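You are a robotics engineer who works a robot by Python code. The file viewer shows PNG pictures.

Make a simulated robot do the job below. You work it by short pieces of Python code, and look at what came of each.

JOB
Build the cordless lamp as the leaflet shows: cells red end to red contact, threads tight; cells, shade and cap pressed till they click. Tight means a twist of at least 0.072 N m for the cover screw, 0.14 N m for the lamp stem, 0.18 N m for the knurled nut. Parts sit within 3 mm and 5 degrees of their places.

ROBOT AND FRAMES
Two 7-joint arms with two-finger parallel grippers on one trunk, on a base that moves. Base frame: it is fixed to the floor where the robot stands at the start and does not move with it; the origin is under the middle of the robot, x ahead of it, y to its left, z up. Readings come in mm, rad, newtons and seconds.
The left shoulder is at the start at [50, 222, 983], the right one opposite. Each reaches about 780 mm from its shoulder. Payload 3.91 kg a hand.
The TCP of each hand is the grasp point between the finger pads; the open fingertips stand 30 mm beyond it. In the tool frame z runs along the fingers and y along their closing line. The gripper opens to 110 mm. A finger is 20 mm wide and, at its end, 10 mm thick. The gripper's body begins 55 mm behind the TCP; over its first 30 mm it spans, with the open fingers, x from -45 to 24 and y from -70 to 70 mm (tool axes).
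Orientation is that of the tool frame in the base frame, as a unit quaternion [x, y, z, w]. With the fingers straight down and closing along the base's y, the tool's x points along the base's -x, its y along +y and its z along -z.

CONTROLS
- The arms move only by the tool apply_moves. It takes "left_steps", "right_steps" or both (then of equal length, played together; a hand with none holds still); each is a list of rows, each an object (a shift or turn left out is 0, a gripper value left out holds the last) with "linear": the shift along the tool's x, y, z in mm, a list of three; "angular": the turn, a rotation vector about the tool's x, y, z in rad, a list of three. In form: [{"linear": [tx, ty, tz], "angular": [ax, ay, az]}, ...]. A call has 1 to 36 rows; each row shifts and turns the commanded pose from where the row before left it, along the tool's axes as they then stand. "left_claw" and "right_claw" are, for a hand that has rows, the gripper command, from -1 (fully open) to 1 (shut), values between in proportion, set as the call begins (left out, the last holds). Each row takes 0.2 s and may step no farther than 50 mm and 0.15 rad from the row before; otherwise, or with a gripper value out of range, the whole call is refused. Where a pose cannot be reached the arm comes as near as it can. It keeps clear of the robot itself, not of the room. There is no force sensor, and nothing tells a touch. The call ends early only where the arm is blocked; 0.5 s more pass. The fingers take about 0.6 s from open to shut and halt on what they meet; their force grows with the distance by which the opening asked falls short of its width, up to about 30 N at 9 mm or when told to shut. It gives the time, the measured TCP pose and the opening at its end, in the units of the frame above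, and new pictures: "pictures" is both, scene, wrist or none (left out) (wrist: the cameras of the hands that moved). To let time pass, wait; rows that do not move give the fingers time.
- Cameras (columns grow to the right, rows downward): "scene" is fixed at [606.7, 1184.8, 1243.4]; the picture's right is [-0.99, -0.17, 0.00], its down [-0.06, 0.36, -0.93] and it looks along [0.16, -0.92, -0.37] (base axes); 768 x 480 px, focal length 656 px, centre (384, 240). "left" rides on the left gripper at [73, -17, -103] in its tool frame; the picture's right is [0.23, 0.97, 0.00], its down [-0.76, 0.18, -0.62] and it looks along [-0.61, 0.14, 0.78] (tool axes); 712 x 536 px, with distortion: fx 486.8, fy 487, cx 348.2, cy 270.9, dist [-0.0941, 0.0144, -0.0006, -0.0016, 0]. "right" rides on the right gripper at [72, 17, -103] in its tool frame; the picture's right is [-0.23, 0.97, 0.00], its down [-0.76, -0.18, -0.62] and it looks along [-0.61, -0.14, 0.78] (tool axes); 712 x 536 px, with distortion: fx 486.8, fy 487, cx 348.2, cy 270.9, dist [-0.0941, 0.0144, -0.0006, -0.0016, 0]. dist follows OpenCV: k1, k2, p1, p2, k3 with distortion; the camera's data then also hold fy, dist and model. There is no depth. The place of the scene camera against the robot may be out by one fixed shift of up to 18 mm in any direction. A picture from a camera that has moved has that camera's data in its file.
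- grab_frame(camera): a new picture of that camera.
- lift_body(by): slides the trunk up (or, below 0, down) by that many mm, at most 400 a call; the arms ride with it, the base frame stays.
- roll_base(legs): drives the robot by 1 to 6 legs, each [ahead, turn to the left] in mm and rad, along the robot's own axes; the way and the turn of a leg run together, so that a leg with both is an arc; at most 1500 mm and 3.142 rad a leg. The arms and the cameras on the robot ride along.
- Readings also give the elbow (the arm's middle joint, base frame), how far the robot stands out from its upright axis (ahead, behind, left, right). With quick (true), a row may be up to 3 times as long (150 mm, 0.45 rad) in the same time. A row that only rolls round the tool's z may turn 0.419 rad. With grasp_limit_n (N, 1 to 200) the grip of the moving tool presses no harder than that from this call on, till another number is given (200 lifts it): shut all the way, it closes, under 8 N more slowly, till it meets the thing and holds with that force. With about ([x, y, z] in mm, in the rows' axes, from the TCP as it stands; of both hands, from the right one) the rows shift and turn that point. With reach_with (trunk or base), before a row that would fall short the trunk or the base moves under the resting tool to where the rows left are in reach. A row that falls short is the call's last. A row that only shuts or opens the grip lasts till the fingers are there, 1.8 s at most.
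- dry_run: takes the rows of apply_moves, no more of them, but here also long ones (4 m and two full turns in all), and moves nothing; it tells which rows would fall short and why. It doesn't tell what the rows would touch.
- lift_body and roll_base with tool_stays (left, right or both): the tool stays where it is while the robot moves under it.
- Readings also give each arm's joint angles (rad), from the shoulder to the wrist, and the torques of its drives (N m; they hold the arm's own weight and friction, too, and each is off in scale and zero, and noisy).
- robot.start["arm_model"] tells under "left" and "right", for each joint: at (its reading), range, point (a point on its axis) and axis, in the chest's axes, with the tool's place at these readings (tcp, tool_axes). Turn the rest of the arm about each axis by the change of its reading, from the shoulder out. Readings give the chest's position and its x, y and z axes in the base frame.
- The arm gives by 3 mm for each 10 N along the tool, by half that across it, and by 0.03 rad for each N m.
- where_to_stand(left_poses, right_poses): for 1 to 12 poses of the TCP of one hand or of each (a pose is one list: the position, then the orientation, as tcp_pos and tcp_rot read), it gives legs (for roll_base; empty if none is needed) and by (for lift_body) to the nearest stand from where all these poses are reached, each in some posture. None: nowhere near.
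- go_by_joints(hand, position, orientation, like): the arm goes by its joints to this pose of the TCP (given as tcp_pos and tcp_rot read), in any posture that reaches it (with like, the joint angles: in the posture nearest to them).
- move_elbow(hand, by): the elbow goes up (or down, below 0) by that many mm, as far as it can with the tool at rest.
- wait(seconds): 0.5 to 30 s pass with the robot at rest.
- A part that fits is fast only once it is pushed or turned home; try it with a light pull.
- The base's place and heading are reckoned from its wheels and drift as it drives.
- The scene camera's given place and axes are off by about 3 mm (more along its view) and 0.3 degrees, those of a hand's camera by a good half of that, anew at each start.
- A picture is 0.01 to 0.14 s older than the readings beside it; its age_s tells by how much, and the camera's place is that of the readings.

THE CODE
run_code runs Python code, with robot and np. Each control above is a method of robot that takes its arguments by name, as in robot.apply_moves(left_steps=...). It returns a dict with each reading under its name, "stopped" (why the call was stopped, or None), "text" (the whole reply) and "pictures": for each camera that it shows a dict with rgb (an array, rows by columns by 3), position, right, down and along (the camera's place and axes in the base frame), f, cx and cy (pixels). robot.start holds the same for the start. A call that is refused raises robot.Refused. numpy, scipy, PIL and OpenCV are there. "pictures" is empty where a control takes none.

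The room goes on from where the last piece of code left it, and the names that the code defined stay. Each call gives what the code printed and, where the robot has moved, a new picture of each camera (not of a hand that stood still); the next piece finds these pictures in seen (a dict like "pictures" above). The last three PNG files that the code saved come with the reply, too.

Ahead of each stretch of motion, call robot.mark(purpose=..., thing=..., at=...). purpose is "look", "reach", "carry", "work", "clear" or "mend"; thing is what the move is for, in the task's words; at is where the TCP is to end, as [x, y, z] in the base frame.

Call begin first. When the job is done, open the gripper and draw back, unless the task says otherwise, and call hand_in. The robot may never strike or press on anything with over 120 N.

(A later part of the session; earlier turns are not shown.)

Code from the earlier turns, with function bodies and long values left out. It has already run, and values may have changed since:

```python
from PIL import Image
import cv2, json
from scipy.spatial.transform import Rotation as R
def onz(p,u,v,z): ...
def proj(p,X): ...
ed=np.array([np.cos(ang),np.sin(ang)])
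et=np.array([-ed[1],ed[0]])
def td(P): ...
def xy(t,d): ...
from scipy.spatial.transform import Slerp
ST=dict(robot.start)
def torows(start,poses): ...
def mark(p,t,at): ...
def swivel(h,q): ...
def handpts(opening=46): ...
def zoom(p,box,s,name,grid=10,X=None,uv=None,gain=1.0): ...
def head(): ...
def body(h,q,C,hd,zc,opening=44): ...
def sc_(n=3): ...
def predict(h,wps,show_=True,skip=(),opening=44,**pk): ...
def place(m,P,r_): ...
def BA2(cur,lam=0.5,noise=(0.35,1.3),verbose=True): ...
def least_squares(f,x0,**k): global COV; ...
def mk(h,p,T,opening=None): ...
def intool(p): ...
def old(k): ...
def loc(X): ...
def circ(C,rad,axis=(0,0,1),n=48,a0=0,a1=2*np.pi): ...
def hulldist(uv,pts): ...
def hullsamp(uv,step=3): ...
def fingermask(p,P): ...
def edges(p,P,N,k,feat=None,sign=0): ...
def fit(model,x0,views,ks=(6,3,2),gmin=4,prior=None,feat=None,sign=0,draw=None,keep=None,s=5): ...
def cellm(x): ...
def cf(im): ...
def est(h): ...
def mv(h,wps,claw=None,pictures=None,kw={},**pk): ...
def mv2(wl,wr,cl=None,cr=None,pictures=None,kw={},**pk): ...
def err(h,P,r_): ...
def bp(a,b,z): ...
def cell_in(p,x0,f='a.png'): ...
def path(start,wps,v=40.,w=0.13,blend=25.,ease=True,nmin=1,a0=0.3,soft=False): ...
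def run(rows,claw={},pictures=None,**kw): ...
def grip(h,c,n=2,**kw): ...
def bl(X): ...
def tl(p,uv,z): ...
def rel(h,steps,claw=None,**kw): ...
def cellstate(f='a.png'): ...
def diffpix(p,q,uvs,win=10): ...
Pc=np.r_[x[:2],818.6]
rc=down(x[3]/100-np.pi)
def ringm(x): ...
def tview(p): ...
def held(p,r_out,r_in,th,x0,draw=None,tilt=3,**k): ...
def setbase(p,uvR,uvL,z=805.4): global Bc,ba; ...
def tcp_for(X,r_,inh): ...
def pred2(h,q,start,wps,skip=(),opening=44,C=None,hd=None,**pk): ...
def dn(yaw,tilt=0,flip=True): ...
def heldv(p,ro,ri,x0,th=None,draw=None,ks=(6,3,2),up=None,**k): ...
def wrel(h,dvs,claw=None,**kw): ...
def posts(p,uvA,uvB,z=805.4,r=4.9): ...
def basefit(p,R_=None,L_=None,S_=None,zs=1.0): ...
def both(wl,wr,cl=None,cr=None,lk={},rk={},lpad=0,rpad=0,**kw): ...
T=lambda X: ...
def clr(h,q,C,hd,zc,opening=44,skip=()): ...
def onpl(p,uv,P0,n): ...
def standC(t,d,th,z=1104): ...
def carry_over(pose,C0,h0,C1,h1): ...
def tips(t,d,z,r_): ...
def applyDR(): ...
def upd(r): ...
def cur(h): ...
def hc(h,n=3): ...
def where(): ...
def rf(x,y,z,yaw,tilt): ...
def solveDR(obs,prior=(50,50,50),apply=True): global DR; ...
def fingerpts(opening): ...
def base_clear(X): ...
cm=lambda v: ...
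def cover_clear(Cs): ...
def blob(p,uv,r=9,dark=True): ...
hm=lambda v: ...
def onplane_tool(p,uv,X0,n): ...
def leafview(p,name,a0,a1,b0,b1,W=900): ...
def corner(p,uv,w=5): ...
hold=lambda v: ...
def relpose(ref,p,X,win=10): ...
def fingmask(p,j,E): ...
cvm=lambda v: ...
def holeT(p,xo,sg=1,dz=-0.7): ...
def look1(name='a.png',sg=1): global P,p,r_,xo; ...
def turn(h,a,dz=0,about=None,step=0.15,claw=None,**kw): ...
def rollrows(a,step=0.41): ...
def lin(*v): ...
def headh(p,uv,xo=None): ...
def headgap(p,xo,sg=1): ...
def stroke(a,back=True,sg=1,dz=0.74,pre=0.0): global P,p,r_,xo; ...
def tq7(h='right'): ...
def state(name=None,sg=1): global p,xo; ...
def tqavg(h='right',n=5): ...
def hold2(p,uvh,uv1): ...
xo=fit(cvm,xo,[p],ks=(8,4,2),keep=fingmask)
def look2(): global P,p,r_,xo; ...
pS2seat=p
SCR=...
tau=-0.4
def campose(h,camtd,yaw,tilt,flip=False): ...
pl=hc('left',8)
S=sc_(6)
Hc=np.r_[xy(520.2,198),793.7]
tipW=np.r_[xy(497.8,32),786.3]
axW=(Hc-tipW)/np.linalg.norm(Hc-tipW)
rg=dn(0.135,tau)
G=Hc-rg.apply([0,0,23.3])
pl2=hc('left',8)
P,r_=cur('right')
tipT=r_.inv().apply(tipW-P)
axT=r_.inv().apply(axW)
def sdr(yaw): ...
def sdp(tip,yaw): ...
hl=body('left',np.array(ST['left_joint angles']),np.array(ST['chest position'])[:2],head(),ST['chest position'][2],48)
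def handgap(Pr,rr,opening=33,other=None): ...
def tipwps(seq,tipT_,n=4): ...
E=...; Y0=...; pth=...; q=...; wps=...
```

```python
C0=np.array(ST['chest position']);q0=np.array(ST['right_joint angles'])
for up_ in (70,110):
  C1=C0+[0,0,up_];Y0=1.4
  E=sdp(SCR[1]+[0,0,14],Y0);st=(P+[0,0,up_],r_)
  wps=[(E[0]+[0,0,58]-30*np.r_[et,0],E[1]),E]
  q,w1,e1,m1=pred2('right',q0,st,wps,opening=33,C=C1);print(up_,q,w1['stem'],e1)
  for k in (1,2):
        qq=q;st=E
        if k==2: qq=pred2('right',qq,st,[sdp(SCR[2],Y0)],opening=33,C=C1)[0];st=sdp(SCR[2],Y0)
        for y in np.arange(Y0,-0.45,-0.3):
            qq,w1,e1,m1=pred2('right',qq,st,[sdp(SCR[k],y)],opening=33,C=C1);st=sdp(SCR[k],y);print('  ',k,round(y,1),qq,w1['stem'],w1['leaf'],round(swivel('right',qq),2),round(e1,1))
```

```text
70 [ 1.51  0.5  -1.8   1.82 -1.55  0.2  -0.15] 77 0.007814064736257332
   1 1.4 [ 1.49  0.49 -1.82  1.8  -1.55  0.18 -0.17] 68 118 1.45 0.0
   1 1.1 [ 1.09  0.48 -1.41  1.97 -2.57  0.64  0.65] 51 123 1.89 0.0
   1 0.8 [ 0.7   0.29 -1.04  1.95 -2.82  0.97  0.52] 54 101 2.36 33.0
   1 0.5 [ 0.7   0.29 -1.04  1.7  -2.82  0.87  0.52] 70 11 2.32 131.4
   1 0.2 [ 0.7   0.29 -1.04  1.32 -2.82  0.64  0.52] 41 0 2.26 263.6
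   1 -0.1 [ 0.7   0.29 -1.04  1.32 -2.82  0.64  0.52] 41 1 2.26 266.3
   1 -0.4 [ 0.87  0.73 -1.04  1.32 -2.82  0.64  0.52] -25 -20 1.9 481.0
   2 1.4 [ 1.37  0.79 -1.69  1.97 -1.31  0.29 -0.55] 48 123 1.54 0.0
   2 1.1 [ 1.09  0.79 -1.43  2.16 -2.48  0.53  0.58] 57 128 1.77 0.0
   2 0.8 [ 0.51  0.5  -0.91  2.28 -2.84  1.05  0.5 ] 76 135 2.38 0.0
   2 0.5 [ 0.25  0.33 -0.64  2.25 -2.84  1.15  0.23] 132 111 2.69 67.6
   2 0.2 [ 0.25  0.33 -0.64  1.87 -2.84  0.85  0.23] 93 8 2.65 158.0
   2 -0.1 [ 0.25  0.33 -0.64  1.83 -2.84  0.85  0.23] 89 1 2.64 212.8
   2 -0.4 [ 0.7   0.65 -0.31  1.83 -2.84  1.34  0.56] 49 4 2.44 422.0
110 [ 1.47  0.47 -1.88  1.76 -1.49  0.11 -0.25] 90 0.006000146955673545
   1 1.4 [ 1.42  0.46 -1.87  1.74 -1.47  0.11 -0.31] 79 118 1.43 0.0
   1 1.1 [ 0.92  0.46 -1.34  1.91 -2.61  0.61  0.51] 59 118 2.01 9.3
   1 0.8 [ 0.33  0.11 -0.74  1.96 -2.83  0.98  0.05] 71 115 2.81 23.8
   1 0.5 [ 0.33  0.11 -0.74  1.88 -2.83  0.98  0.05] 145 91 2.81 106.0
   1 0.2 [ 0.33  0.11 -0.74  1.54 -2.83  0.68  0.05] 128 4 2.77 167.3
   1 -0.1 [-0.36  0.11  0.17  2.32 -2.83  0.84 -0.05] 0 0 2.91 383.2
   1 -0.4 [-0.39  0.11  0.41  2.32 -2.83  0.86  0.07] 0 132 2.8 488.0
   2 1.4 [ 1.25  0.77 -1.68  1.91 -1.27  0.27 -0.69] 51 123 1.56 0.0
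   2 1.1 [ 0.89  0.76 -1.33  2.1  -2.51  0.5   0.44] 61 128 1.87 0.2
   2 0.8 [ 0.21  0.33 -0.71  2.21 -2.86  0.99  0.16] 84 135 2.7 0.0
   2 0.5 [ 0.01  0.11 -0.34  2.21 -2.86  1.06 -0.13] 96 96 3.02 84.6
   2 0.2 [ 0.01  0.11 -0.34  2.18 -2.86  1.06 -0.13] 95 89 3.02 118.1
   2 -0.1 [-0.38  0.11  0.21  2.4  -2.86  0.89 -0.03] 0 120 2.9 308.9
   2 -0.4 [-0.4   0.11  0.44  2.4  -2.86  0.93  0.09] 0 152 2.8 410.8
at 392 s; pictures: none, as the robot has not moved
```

```python
for up_ in (0,25,45):
  C1=C0+[0,0,up_];Y0=2.1
  E=sdp(SCR[1]+[0,0,14],Y0);st=(P+[0,0,70],r_)
  wps=[(E[0]+[0,0,58]-30*np.r_[et,0],E[1]),E]
  q,w1,e1,m1=pred2('right',q0,(P+[0,0,up_],r_),[st]+wps,opening=33,C=C1);print(up_,q,w1['stem'],e1)
  for k in (1,2):
        qq=q;st=E
        if k==2: qq=pred2('right',qq,st,[sdp(SCR[2],Y0)],opening=33,C=C1)[0];st=sdp(SCR[2],Y0)
        o_=[]
        for y in np.arange(Y0,-0.1,-0.3):
            qq,w1,e1,m1=pred2('right',qq,st,[sdp(SCR[k],y)],opening=33,C=C1);st=sdp(SCR[k],y);o_.append((round(float(y),1),w1['stem'],w1['leaf'],round(float(qq[4]),1),round(e1)))
        print('  ',k,o_)
def topview(p,X,half=6,s=40,gain=1.3,a0=0):
    """rectified top view round X; picture up = table +d turned by a0, right = -t"""
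    g=np.linspace(-half,half,int(2*half*s));aa,bb=np.meshgrid(g,g);U=R.from_euler('z',a0).apply(np.r_[ed,0]);Rr_=np.cross(U,[0,0,1])
    W=np.array(X)+aa[...,None]*Rr_-bb[...,None]*U;uv=proj(p,W.reshape(-1,3)).reshape(len(g),len(g),2).astype(np.float32)
    return (255*(cv2.remap(p['rgb'],uv[...,0],uv[...,1],cv2.INTER_CUBIC)/255.)**(1/gain)).astype(np.uint8)
prH=hc('right',1)
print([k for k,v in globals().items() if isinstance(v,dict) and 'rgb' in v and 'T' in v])
a=topview(pl,onz(pl,341.7,124.7,813.9));b=topview(pl,onz(pl,361.5,205.3,813.9));c=topview(pS2seat,onz(pS2seat,348,188,813.9),gain=1.8)
Image.fromarray(np.hstack([a,b,c])).save('a.png')
```

```text
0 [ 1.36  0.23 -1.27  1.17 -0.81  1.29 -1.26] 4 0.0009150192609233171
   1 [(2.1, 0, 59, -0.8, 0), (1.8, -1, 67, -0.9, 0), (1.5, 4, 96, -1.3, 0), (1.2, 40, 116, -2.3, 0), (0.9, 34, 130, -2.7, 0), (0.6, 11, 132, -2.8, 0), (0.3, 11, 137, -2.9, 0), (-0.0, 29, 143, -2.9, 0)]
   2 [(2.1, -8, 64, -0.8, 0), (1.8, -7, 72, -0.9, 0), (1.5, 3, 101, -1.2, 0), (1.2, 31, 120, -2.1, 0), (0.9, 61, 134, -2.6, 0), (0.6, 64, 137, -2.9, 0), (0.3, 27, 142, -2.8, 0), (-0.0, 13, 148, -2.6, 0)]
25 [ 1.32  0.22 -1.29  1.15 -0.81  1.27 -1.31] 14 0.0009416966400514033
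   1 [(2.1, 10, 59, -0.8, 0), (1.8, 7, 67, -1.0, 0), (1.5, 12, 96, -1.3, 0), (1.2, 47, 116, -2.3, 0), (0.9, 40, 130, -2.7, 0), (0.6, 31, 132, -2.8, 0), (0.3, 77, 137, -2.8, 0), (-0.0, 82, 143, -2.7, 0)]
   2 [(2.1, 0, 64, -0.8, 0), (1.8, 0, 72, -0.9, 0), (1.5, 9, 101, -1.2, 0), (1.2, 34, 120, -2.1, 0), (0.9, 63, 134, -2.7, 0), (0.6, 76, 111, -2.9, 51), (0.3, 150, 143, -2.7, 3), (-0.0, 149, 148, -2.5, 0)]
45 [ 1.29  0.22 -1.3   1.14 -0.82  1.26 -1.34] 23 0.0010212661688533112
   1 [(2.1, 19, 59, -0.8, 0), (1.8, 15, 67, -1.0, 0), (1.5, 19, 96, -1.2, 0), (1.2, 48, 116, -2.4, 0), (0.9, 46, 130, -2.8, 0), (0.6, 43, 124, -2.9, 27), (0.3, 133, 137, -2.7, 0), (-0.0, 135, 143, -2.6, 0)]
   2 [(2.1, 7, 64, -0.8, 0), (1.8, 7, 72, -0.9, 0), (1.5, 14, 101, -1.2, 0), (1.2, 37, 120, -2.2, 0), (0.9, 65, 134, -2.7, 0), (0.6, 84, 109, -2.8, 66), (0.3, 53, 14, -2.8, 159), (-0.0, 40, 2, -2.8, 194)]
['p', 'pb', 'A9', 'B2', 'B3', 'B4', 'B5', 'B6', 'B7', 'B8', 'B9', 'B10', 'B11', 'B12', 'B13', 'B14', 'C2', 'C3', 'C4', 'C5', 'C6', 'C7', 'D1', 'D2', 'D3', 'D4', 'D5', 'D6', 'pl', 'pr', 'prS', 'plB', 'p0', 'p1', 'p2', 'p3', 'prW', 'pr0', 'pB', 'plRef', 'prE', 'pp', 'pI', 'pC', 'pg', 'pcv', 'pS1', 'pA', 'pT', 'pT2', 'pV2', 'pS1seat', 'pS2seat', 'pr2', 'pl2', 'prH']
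at 392 s; pictures: a.png
```

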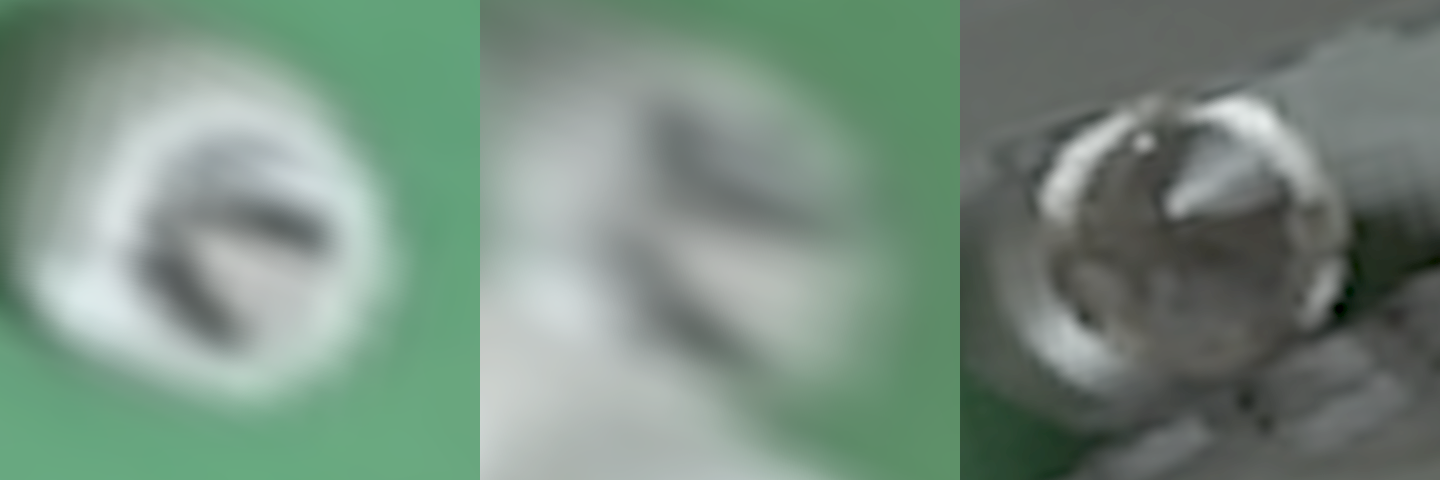

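```python
Y0=1.3;E=sdp(SCR[1]+[0,0,12],Y0)
wps=[(P+[0,0,70],r_),(E[0]+[0,0,58]-30*np.r_[et,0],E[1]),E]
mark('carry','screwdriver',E[0])
mv('right',wps,blend=25,soft=True)
def sdlook(k,name='a.png',box=None,s=14):
    global pl,S,Pc,rc
    Pc,rc=cur('right');pl=hc('left',10);tp=Pc+rc.apply(tipT);u,v=proj(pl,SCR[k])[0].astype(int)
    zoom(pl,box or (u-30,v-18,u+30,v+50),s,name,X=np.array([tp,tp+rc.apply(axT*20),SCR[k]]),gain=1.1)
    q=np.array(ST['right_joint angles']);C=np.array(ST['chest position'])
    print('tip',T(tp),'tip-screw',(tp-SCR[k]).round(1),'q',q,'stem',clr('right',q,C[:2],head(),C[2],33)['stem'],'open',ST['right_opening'],'tq',ST['right_joint torques'])
sdlook(1);S=sc_(10);u,v=proj(S,SCR[1])[0].astype(int);zoom(S,(u-25,v-60,u+35,v+12),12,'b.png',X=np.array([Pc+rc.apply(tipT+axT*a) for a in (0,30,60,90)]+[SCR[1],SCR[2]]),gain=1.2)
```

```text
tip [710.7, 285.9, 825.7] tip-screw [-0.9  0.5 11.8] q [ 1.63  0.52 -1.71  1.93 -1.92  0.34  0.41] stem 62 open 32.8 tq [12.16, 0.4, 6.83, -0.85, -0.14, -0.84, 0.04]
at 397 s; pictures: scene, right, a.png, b.png
```

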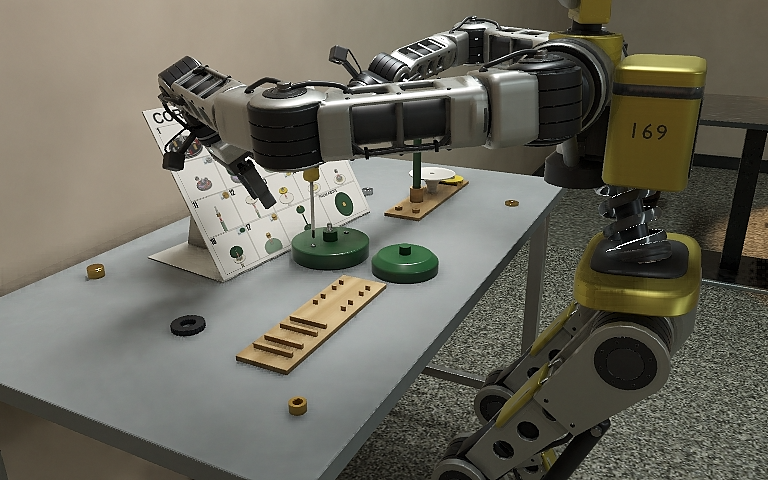

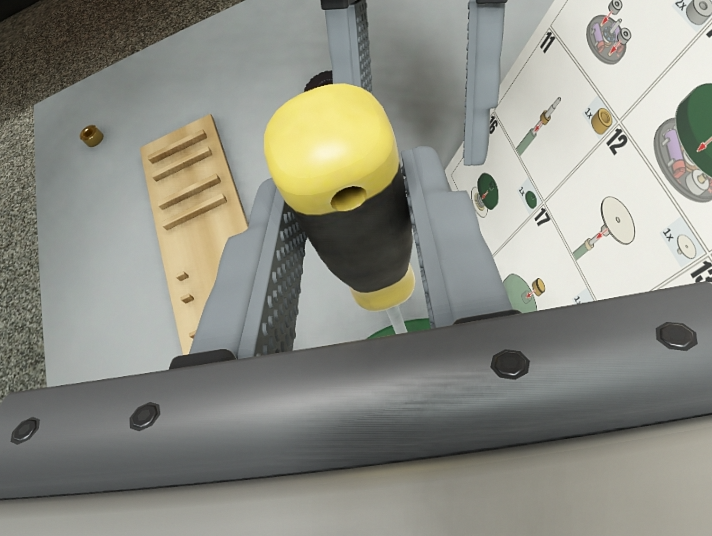

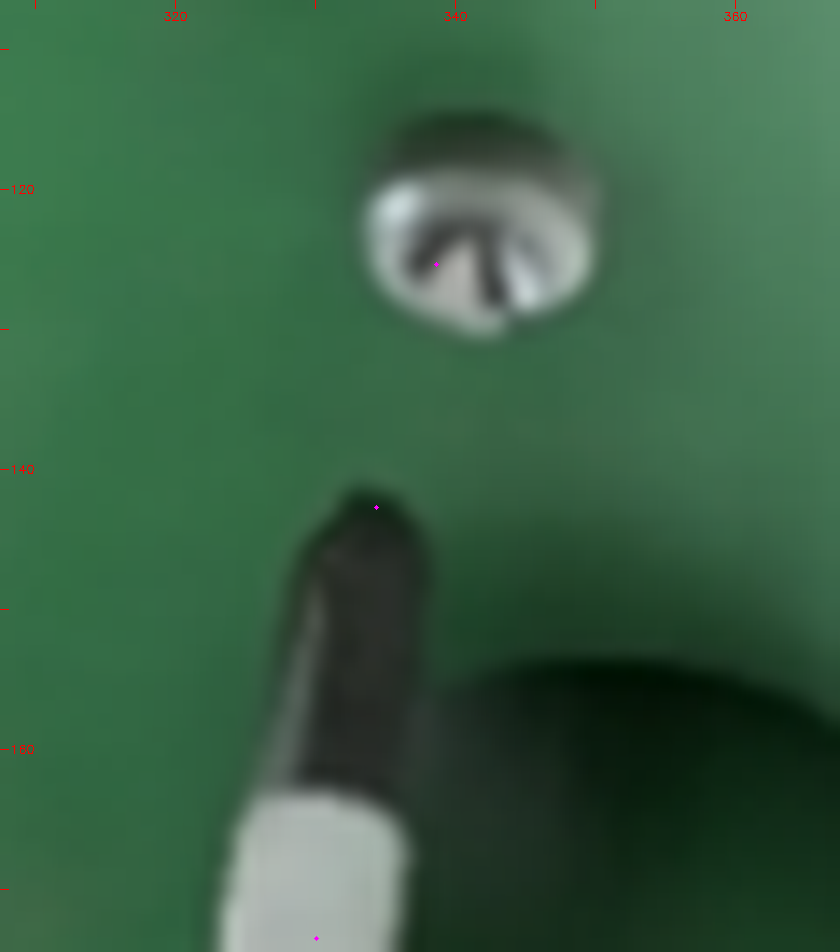

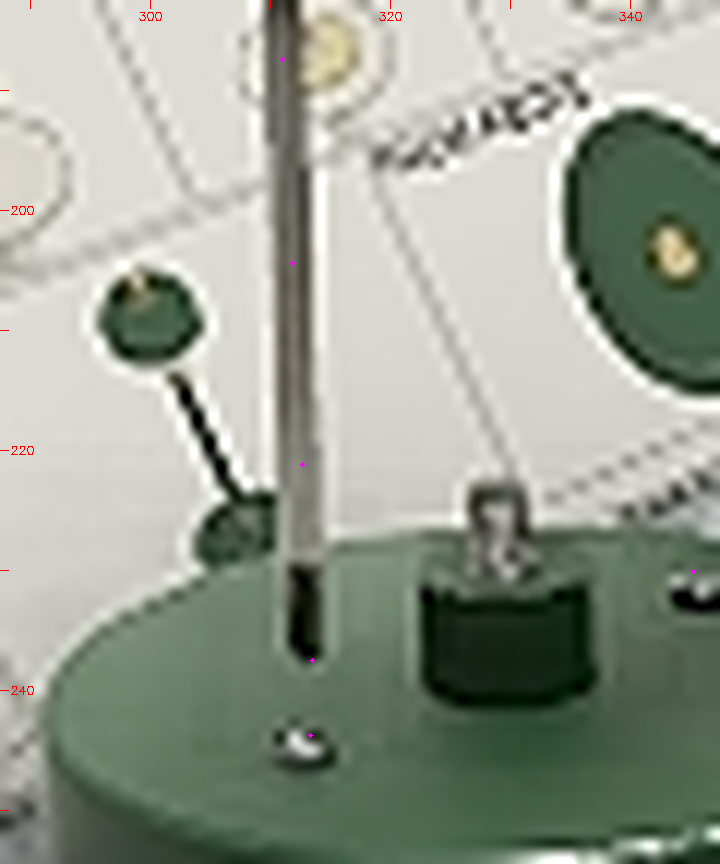

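```python
pl=hc('left',30)
im=pl['rgb'][134:175,318:346].astype(float).mean(2);im=np.clip((im-25)/(90-25),0,1)
im=cv2.resize(im,None,fx=24,fy=24,interpolation=cv2.INTER_CUBIC);Image.fromarray((np.clip(im,0,1)*255).astype(np.uint8)).save('a.png')
np.set_printoptions(linewidth=200);print(pl['rgb'][140:170:2,322:341,0])
```

```text
[[ 45  46  45  46  45  44  44  44  45  47  49  50  50  50  49  48  47  47  47]
 [ 44  44  44  44  44  44  44  45  48  50  34  22  23  27  36  47  47  45  44]
 [ 44  44  44  43  43  43  46  49  45  29  23  24  23  21  19  27  39  41  38]
 [ 44  44  44  43  43  46  48  35  28  38  36  31  29  30  28  27  29  34  32]
 [ 43  43  43  43  44  47  40  34  40  34  34  35  35  36  33  27  27  31  29]
 [ 43  43  42  41  44  46  39  40  59  40  32  34  35  35  34  30  31  29  26]
 [ 42  42  41  41  44  41  37  51  58  39  31  32  35  35  34  29  30  28  25]
 [ 41  40  39  40  43  41  45  66  52  34  31  33  35  33  30  27  29  29  27]
 [ 40  39  38  40  42  42  60  70  43  29  30  32  32  32  30  31  32  28  24]
 [ 39  39  39  40  43  54  68  61  38  28  29  30  30  30  31  36  37  31  27]
 [ 39  39  39  42  51  67  75  57  37  32  32  32  32  32  33  37  36  32  29]
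 [ 39  39  40  47  65  76  71  49  36  34  31  32  32  33  34  36  33  30  28]
 [ 39  39  43  74 120 138 149 152 152 148 123 110  84  54  35  32  30  29  28]
 [ 39  40  70 131 156 160 162 163 161 161 160 159 156 141  91  40  27  27  27]
 [ 39  43  89 156 165 167 166 165 163 161 159 157 156 151 112  55  28  27  26]]
at 397 s; pictures: a.png
```

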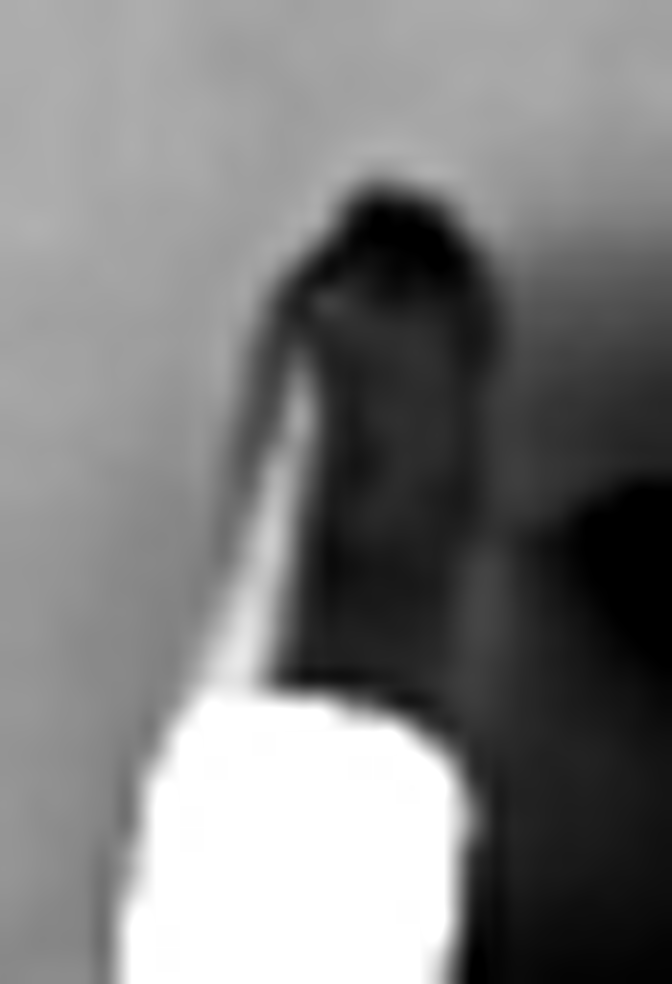

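```python
tp=Pc+rc.apply(tipT);tm=onz(pl,333.7,143.0,tp[2]);SCR[1]=onz(pl,341.6,124.9,813.9);SCR[2]=onz(pl,361.5,205.5,813.9);print(T(tm),T(SCR[1]))
tipT=rc.inv().apply(tm-Pc);d_=SCR[1]+[0,0,1.0]-tm;print(d_)
mark('work','cover screw',Pc+d_)
wrel('right',[d_*[0.6,0.6,0.35],d_*[0.4,0.4,0.45],d_*[0,0,0.2]])
sdlook(1,box=(322,105,362,160),s=18)
```

```text
[710.6, 285.5, 825.7] [710.4, 288.6, 813.9]
[  2.98  -1.07 -10.84]
tip [709.3, 288.3, 815.5] tip-screw [-0.7 -0.9  1.6] q [ 1.61  0.52 -1.72  1.91 -1.93  0.33  0.39] stem 54 open 32.8 tq [12.1, -0.25, 7.06, -1.17, -0.12, -0.89, 0.04]
at 398 s; pictures: scene, right, a.png
```

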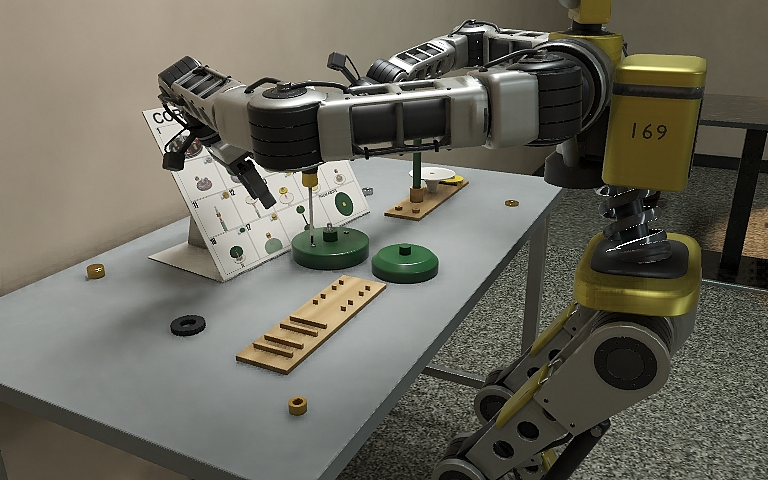

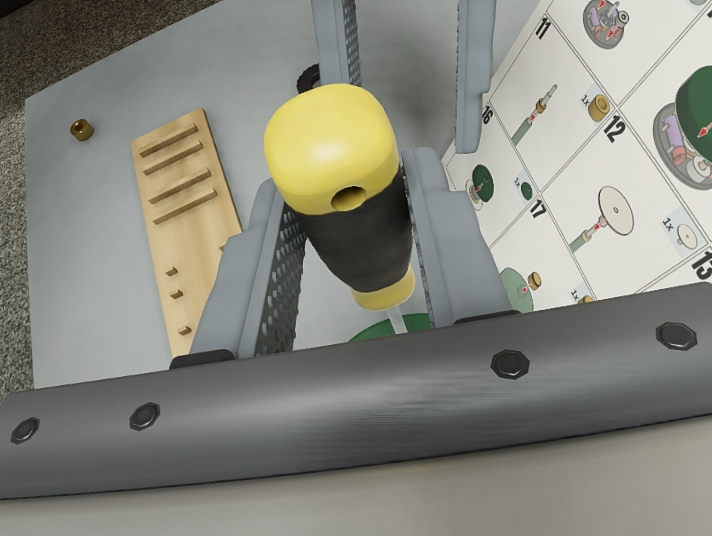

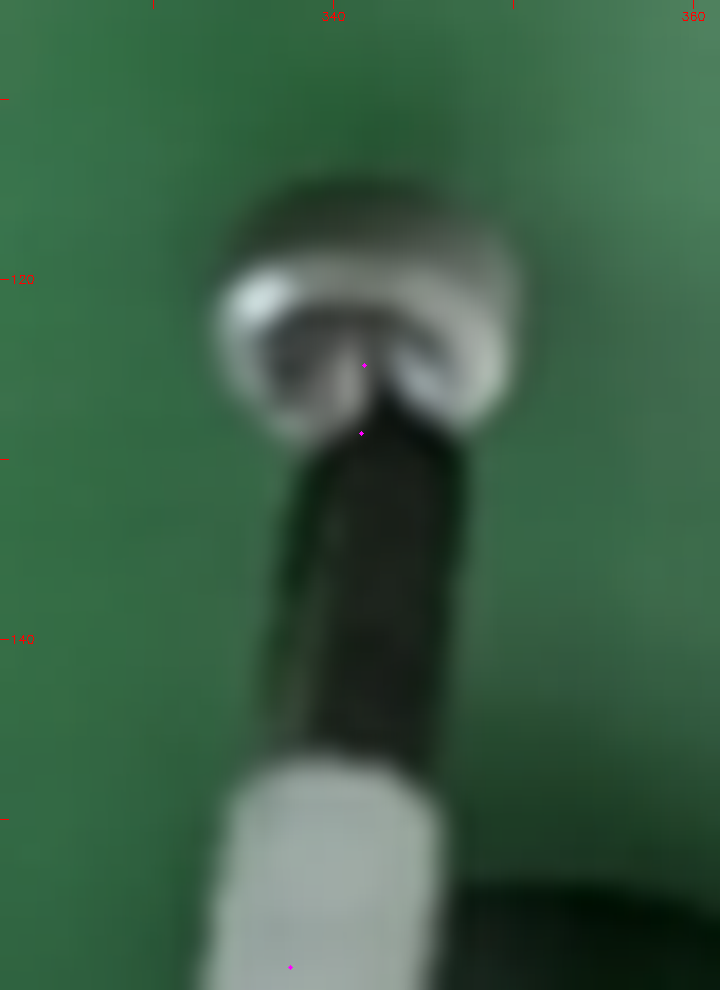

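```python
imA=np.array(Image.open('a.png'))
wrel('right',[[0,0,-2.5],[0,0,-2.5]])
sdlook(1,box=(322,105,362,160),s=18);Image.fromarray(np.hstack([imA,np.array(Image.open('a.png'))])).save('a.png')
```

```text
tip [708.4, 287.8, 811.2] tip-screw [-1.4 -1.7 -2.7] q [ 1.6   0.52 -1.72  1.91 -1.94  0.33  0.39] stem 51 open 32.8 tq [11.59, -0.14, 5.11, -1.03, -0.11, -0.56, -0.01]
at 399 s; pictures: scene, right, a.png
```

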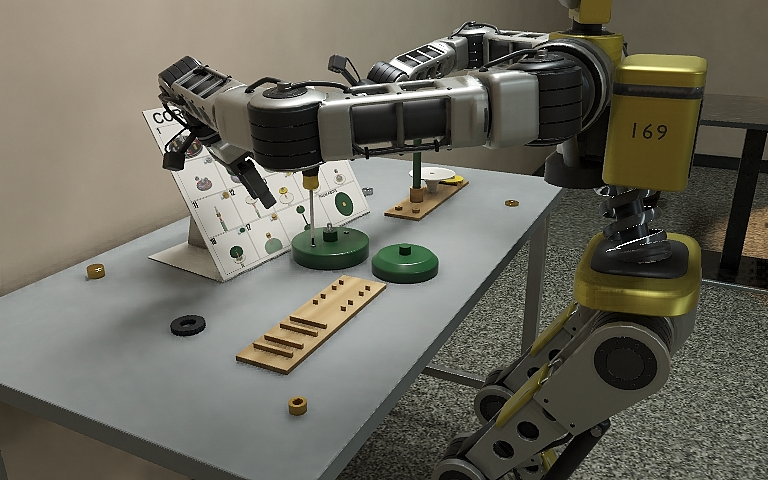

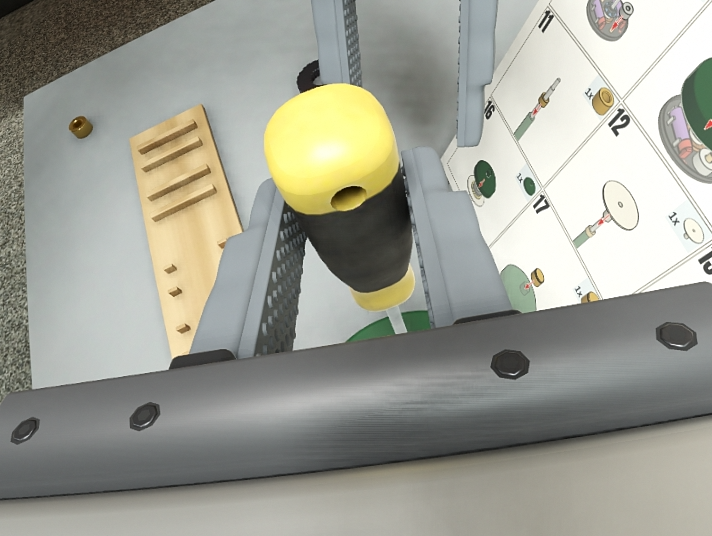

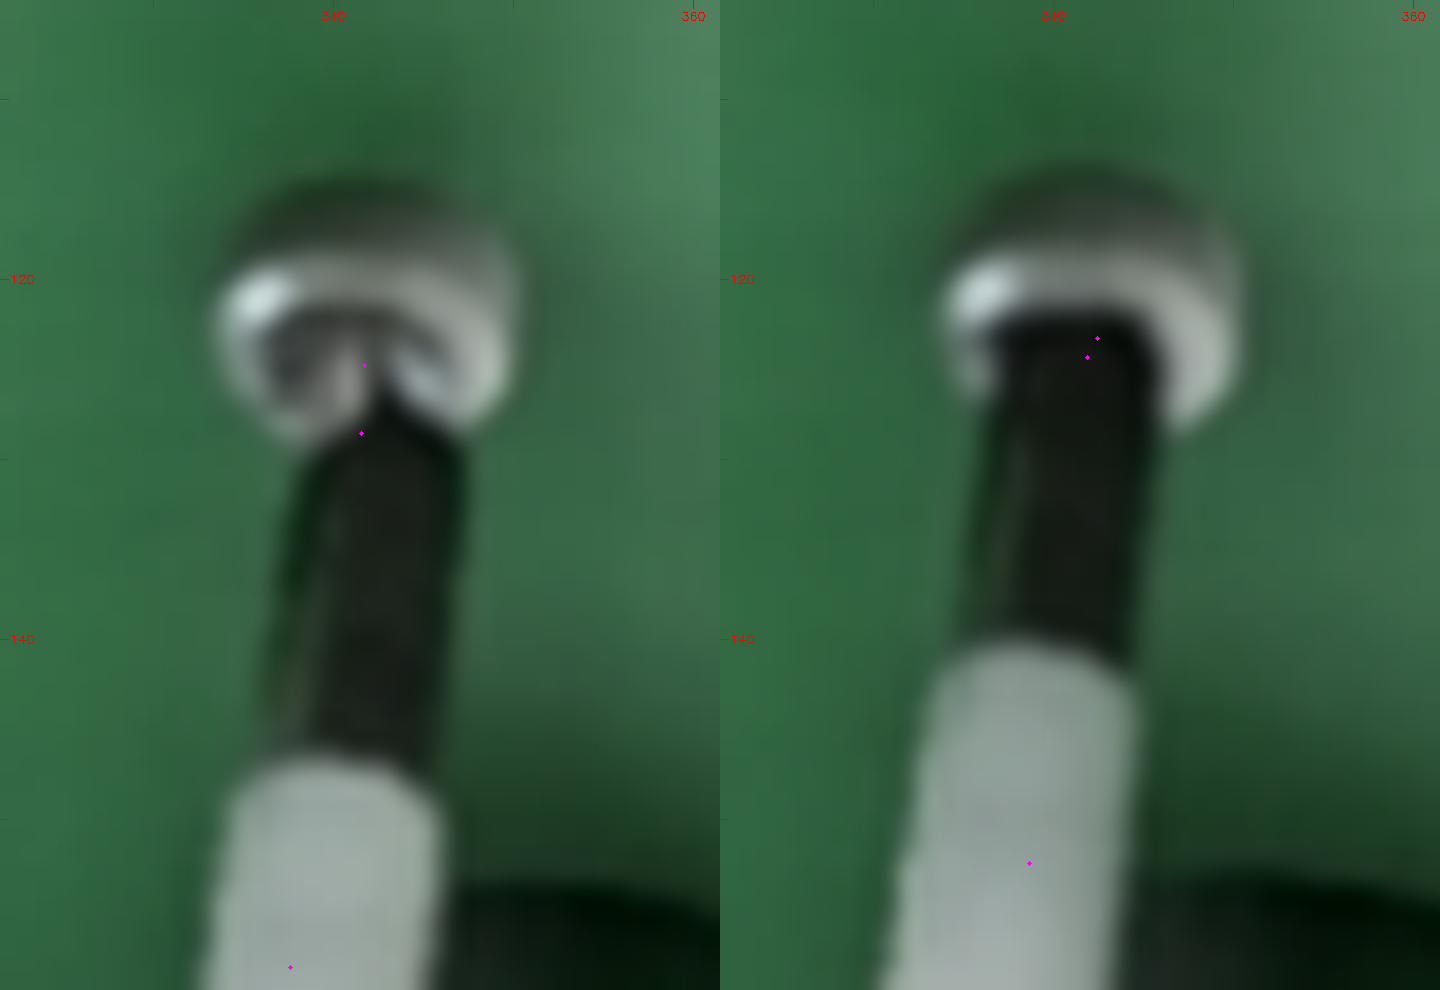

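```python
def swing(a,dz=0,step=0.08):
    Pc,rc=cur('right');ax=rc.inv().apply([0,0,-1]);n=int(np.ceil(abs(a)/step));w_=np.r_[0.5,np.ones(n-1),0.5];w_=w_/w_.sum()*a
    rows=([{'linear':list(map(float,ax*dz))}] if dz else [])+[{'angular':list(map(float,ax*k))} for k in w_]
    run({'right':rows},{'right':1},about=list(map(float,tipT)))
def lampview(name='b.png'):
    global xl
    xl=fit(lambda v:[np.vstack([circ([v[0],v[1],810.1],12.65),circ([v[0],v[1],827],12.65)])],xl,[pl],ks=(8,4,2))
    return zoom(pl,(300,95,410,225),7,name,gain=1.1)
xl=xo[:2].copy();imB=lampview(None);print(td(xl))
mark('work','cover screw',sdp(SCR[1]-[0,0,4],0.95)[0])
swing(0.35,dz=1.0)
sdlook(1,box=(322,105,362,160),s=18);Image.fromarray(np.hstack([imB,lampview(None)])).save('b.png');print(td(xl))
```

```text
fit [892.71 131.98] n 48 median 0.21
[668.84 278.89]
tip [710.6, 289.5, 811.4] tip-screw [ 0.8 -0.1 -2.5] q [ 1.32  0.45 -1.46  2.07 -2.61  0.85  0.97] stem 37 open 32.8 tq [9.85, -0.38, 4.79, -0.16, -0.31, 0.04, 0.21]
fit [892.87 132.54] n 59 median 0.25
[669.43 278.87]
at 401 s; pictures: scene, right, a.png, b.png
```

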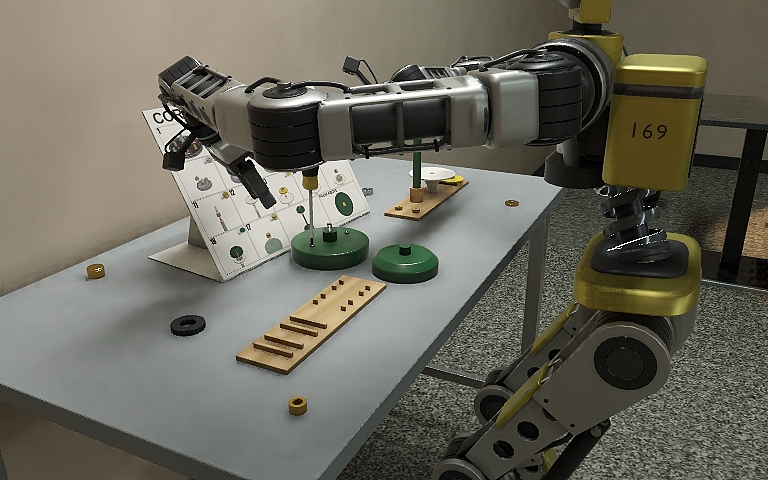

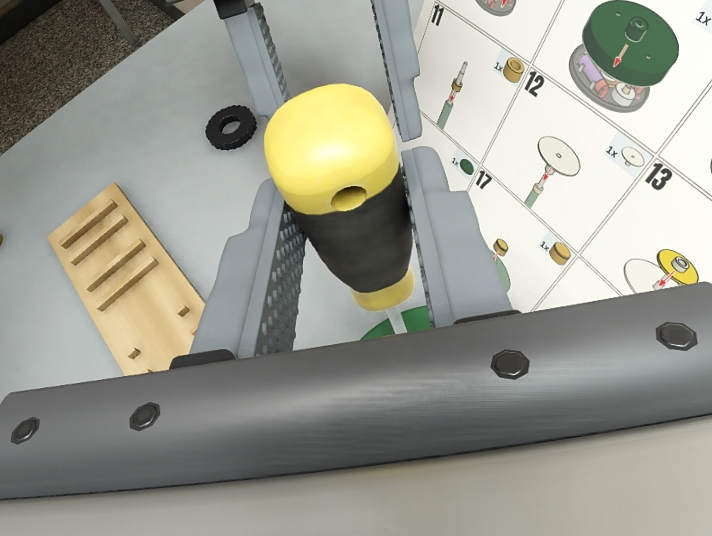

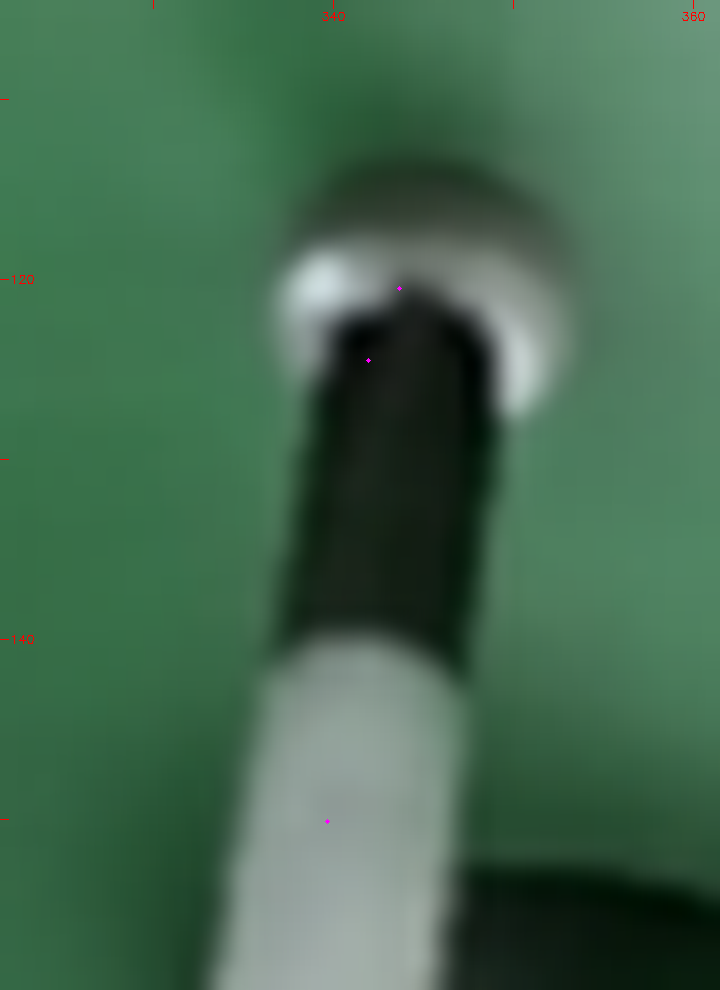

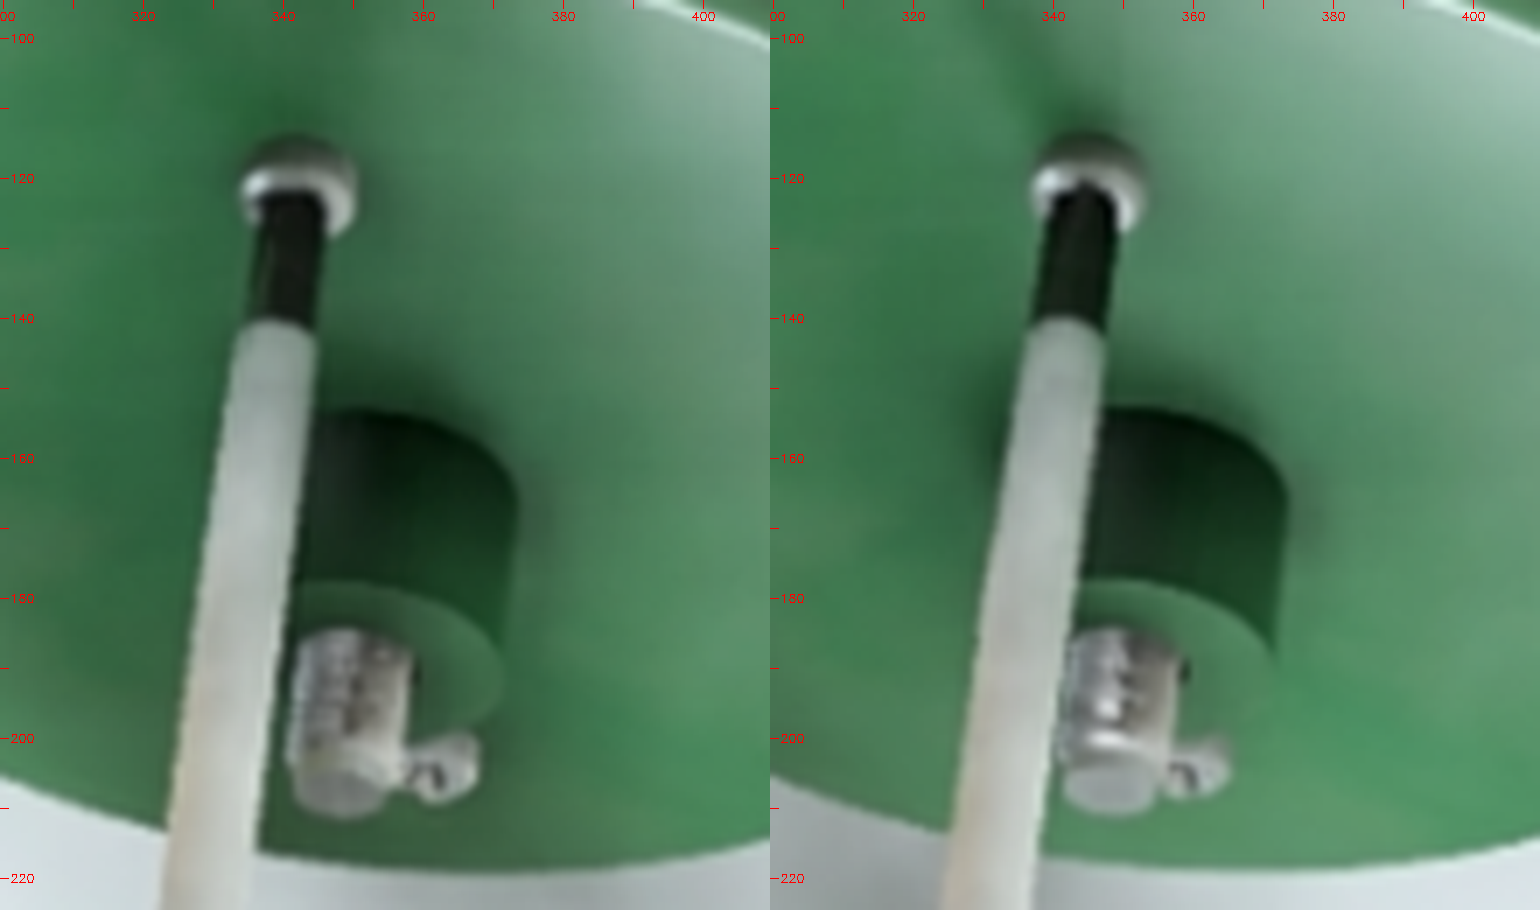

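```python
imB=lampview(None)
swing(0.26)
sdlook(1,box=(322,105,362,160),s=18);Image.fromarray(np.hstack([imB,lampview(None)])).save('b.png');print(td(xl))
```

```text
fit [892.87 132.54] n 59 median 0.26
tip [709.4, 289.5, 811.0] tip-screw [ 0.5 -1.3 -2.9] q [ 1.28  0.31 -1.44  2.1  -2.82  1.22  1.2 ] stem 17 open 32.8 tq [9.26, -0.57, 3.87, -0.06, 0.23, 0.15, 0.24]
fit [891.71 130.94] n 44 median 0.51
[667.55 278.25]
at 402 s; pictures: scene, right, a.png, b.png
```

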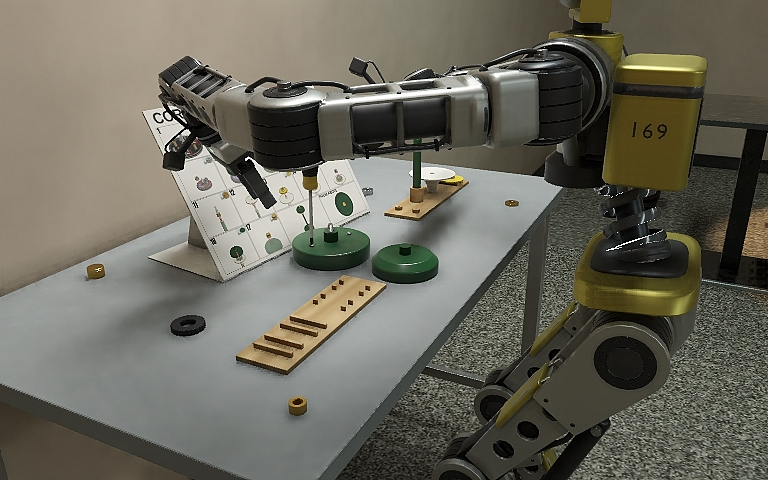

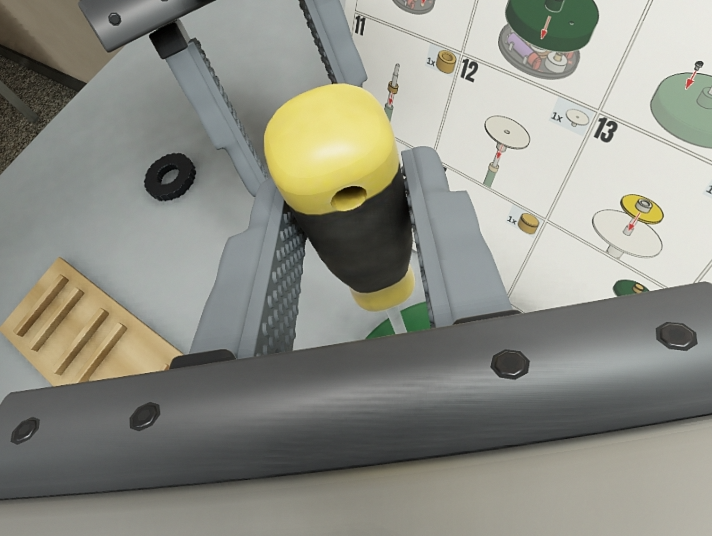

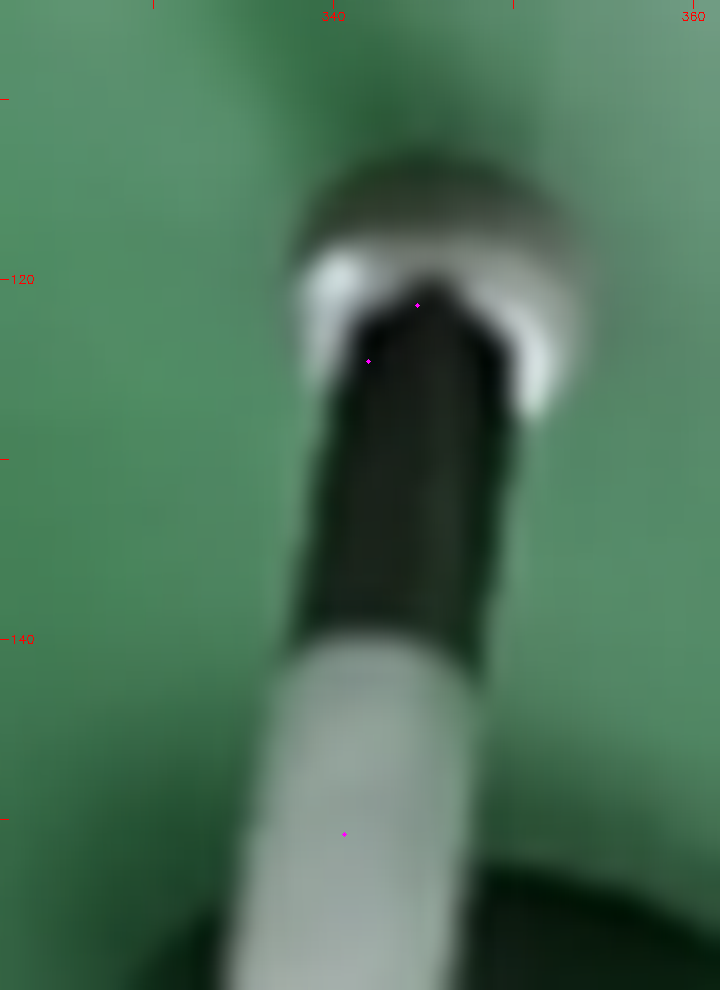

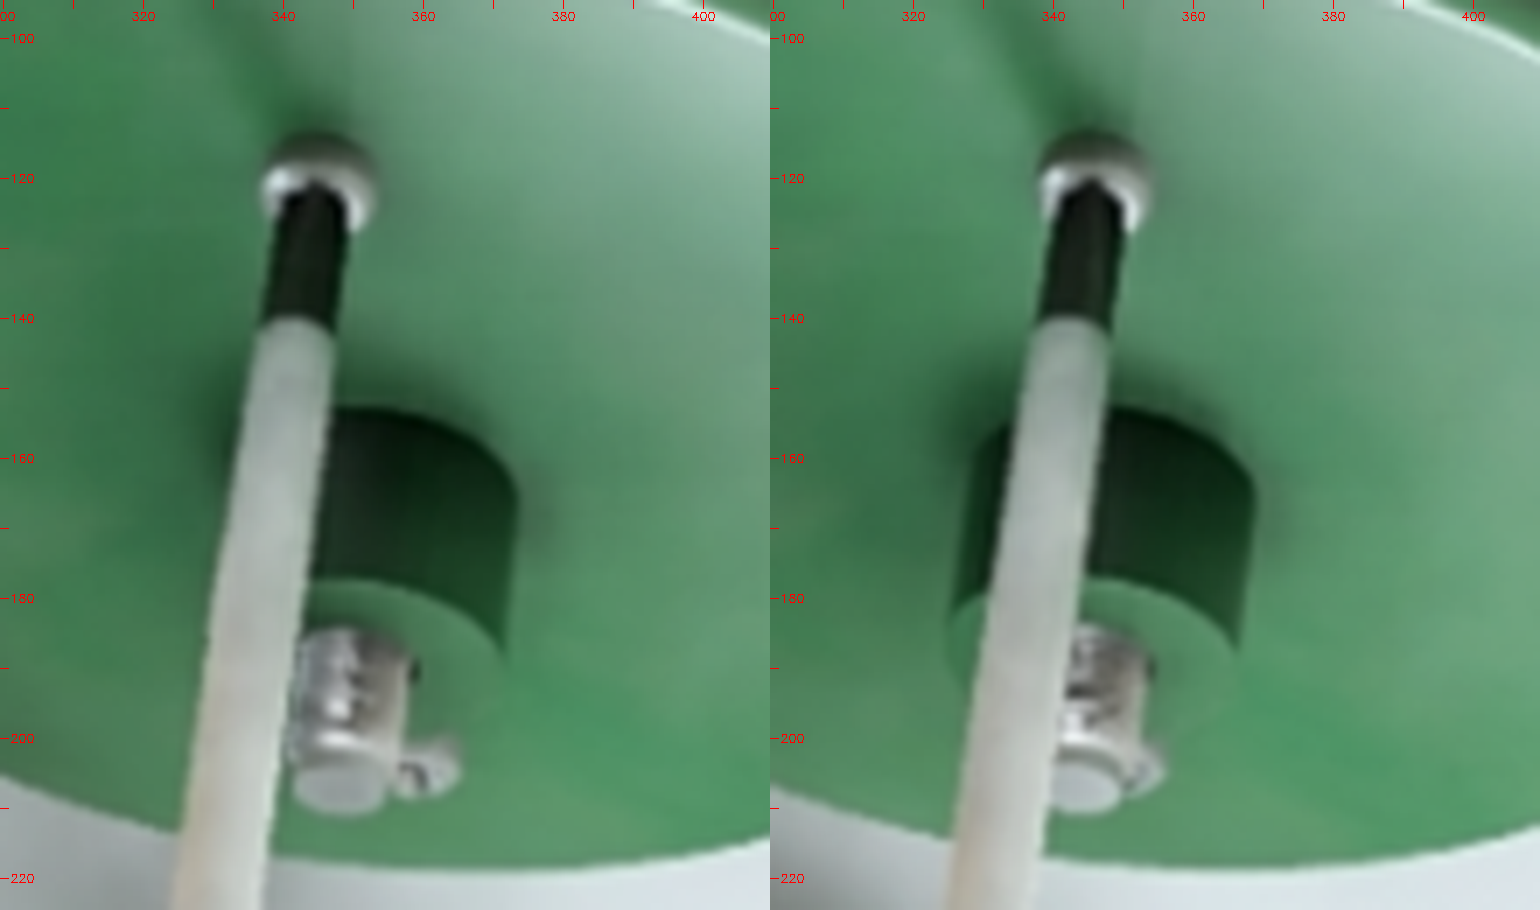

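```python
SCR[1]=onz(pl,345.3,124.5,813.9)
st_=onz(pl,344.6,207.2,840.8);print(T(st_),T(SCR[1]))
s2=onz(pl,350.2,205.3,813.9);print(T(s2),T(np.r_[2*st_[:2]-SCR[1][:2],0]));SCR[2]=s2
Pc,rc=cur('right');tp=Pc+rc.apply(tipT)
E=sdp(SCR[2]+[0,0,6],1.3)
wps=[(Pc+[0,0,14],rc),sdp(tp+[0,0,48]-12*np.r_[et,0],0.9),sdp(SCR[2]+[0,0,45]+8*np.r_[et,0],1.3),E]
pth=path((Pc,rc),wps,blend=10,v=30,soft=True);print([T(a+b.apply(tipT)) for a,b in pth])
predict('right',wps,opening=33,skip=('handle',))
```

```text
[670.1, 276.9, 840.8] [710.0, 290.4, 813.9]
[630.8, 262.1, 813.9] [630.2, 263.4, 0.0]
[[709.4, 289.5, 812.3], [709.4, 289.5, 815.4], [709.1, 289.5, 821.4], [706.7, 289.5, 832.8], [700.9, 289.5, 849.2], [689.4, 285.8, 859.0], [673.0, 278.1, 859.0], [656.4, 270.3, 858.9], [639.3, 262.7, 855.3], [634.0, 262.1, 835.2], [631.6, 262.1, 823.7], [630.8, 262.1, 819.9]]
q end [ 1.45  0.82 -1.53  2.13 -1.77  0.44  0.11] min [ 1.31  0.32 -1.53  2.11 -2.77  0.44  0.11] max [ 1.51  0.82 -1.37  2.15 -1.74  1.21  1.17] err 0.0 swivel 1.62 {'leaf': 137, 'wall': 351, 'stem': 18, 'white': 145, 'shade': 155, 'cover': 165, 'nut': 248, 'base': 135, 'cap': 391, 'ring': 305, 'sleeve': 430, 'fin': 184}
at 402 s; pictures: none, as the robot has not moved
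```

```python
mark('carry','screwdriver',E[0])
mv('right',wps,blend=10,v=30,soft=True)
sdlook(2,box=(325,185,375,240),s=16);S=sc_(10);u,v=proj(S,SCR[2])[0].astype(int);zoom(S,(u-35,v-35,u+20,v+15),16,'b.png',X=np.array([Pc+rc.apply(tipT+axT*a) for a in (0,30,60,90)]+[SCR[1],SCR[2]]),gain=1.2)
```

```text
tip [631.5, 261.7, 818.6] tip-screw [-0.2  0.8  4.7] q [ 1.44  0.81 -1.51  2.15 -1.8   0.47  0.16] stem 52 open 32.8 tq [10.38, 0.78, 5.97, -0.27, -0.08, -1.02, -0.03]
at 405 s; pictures: scene, right, a.png, b.png
```

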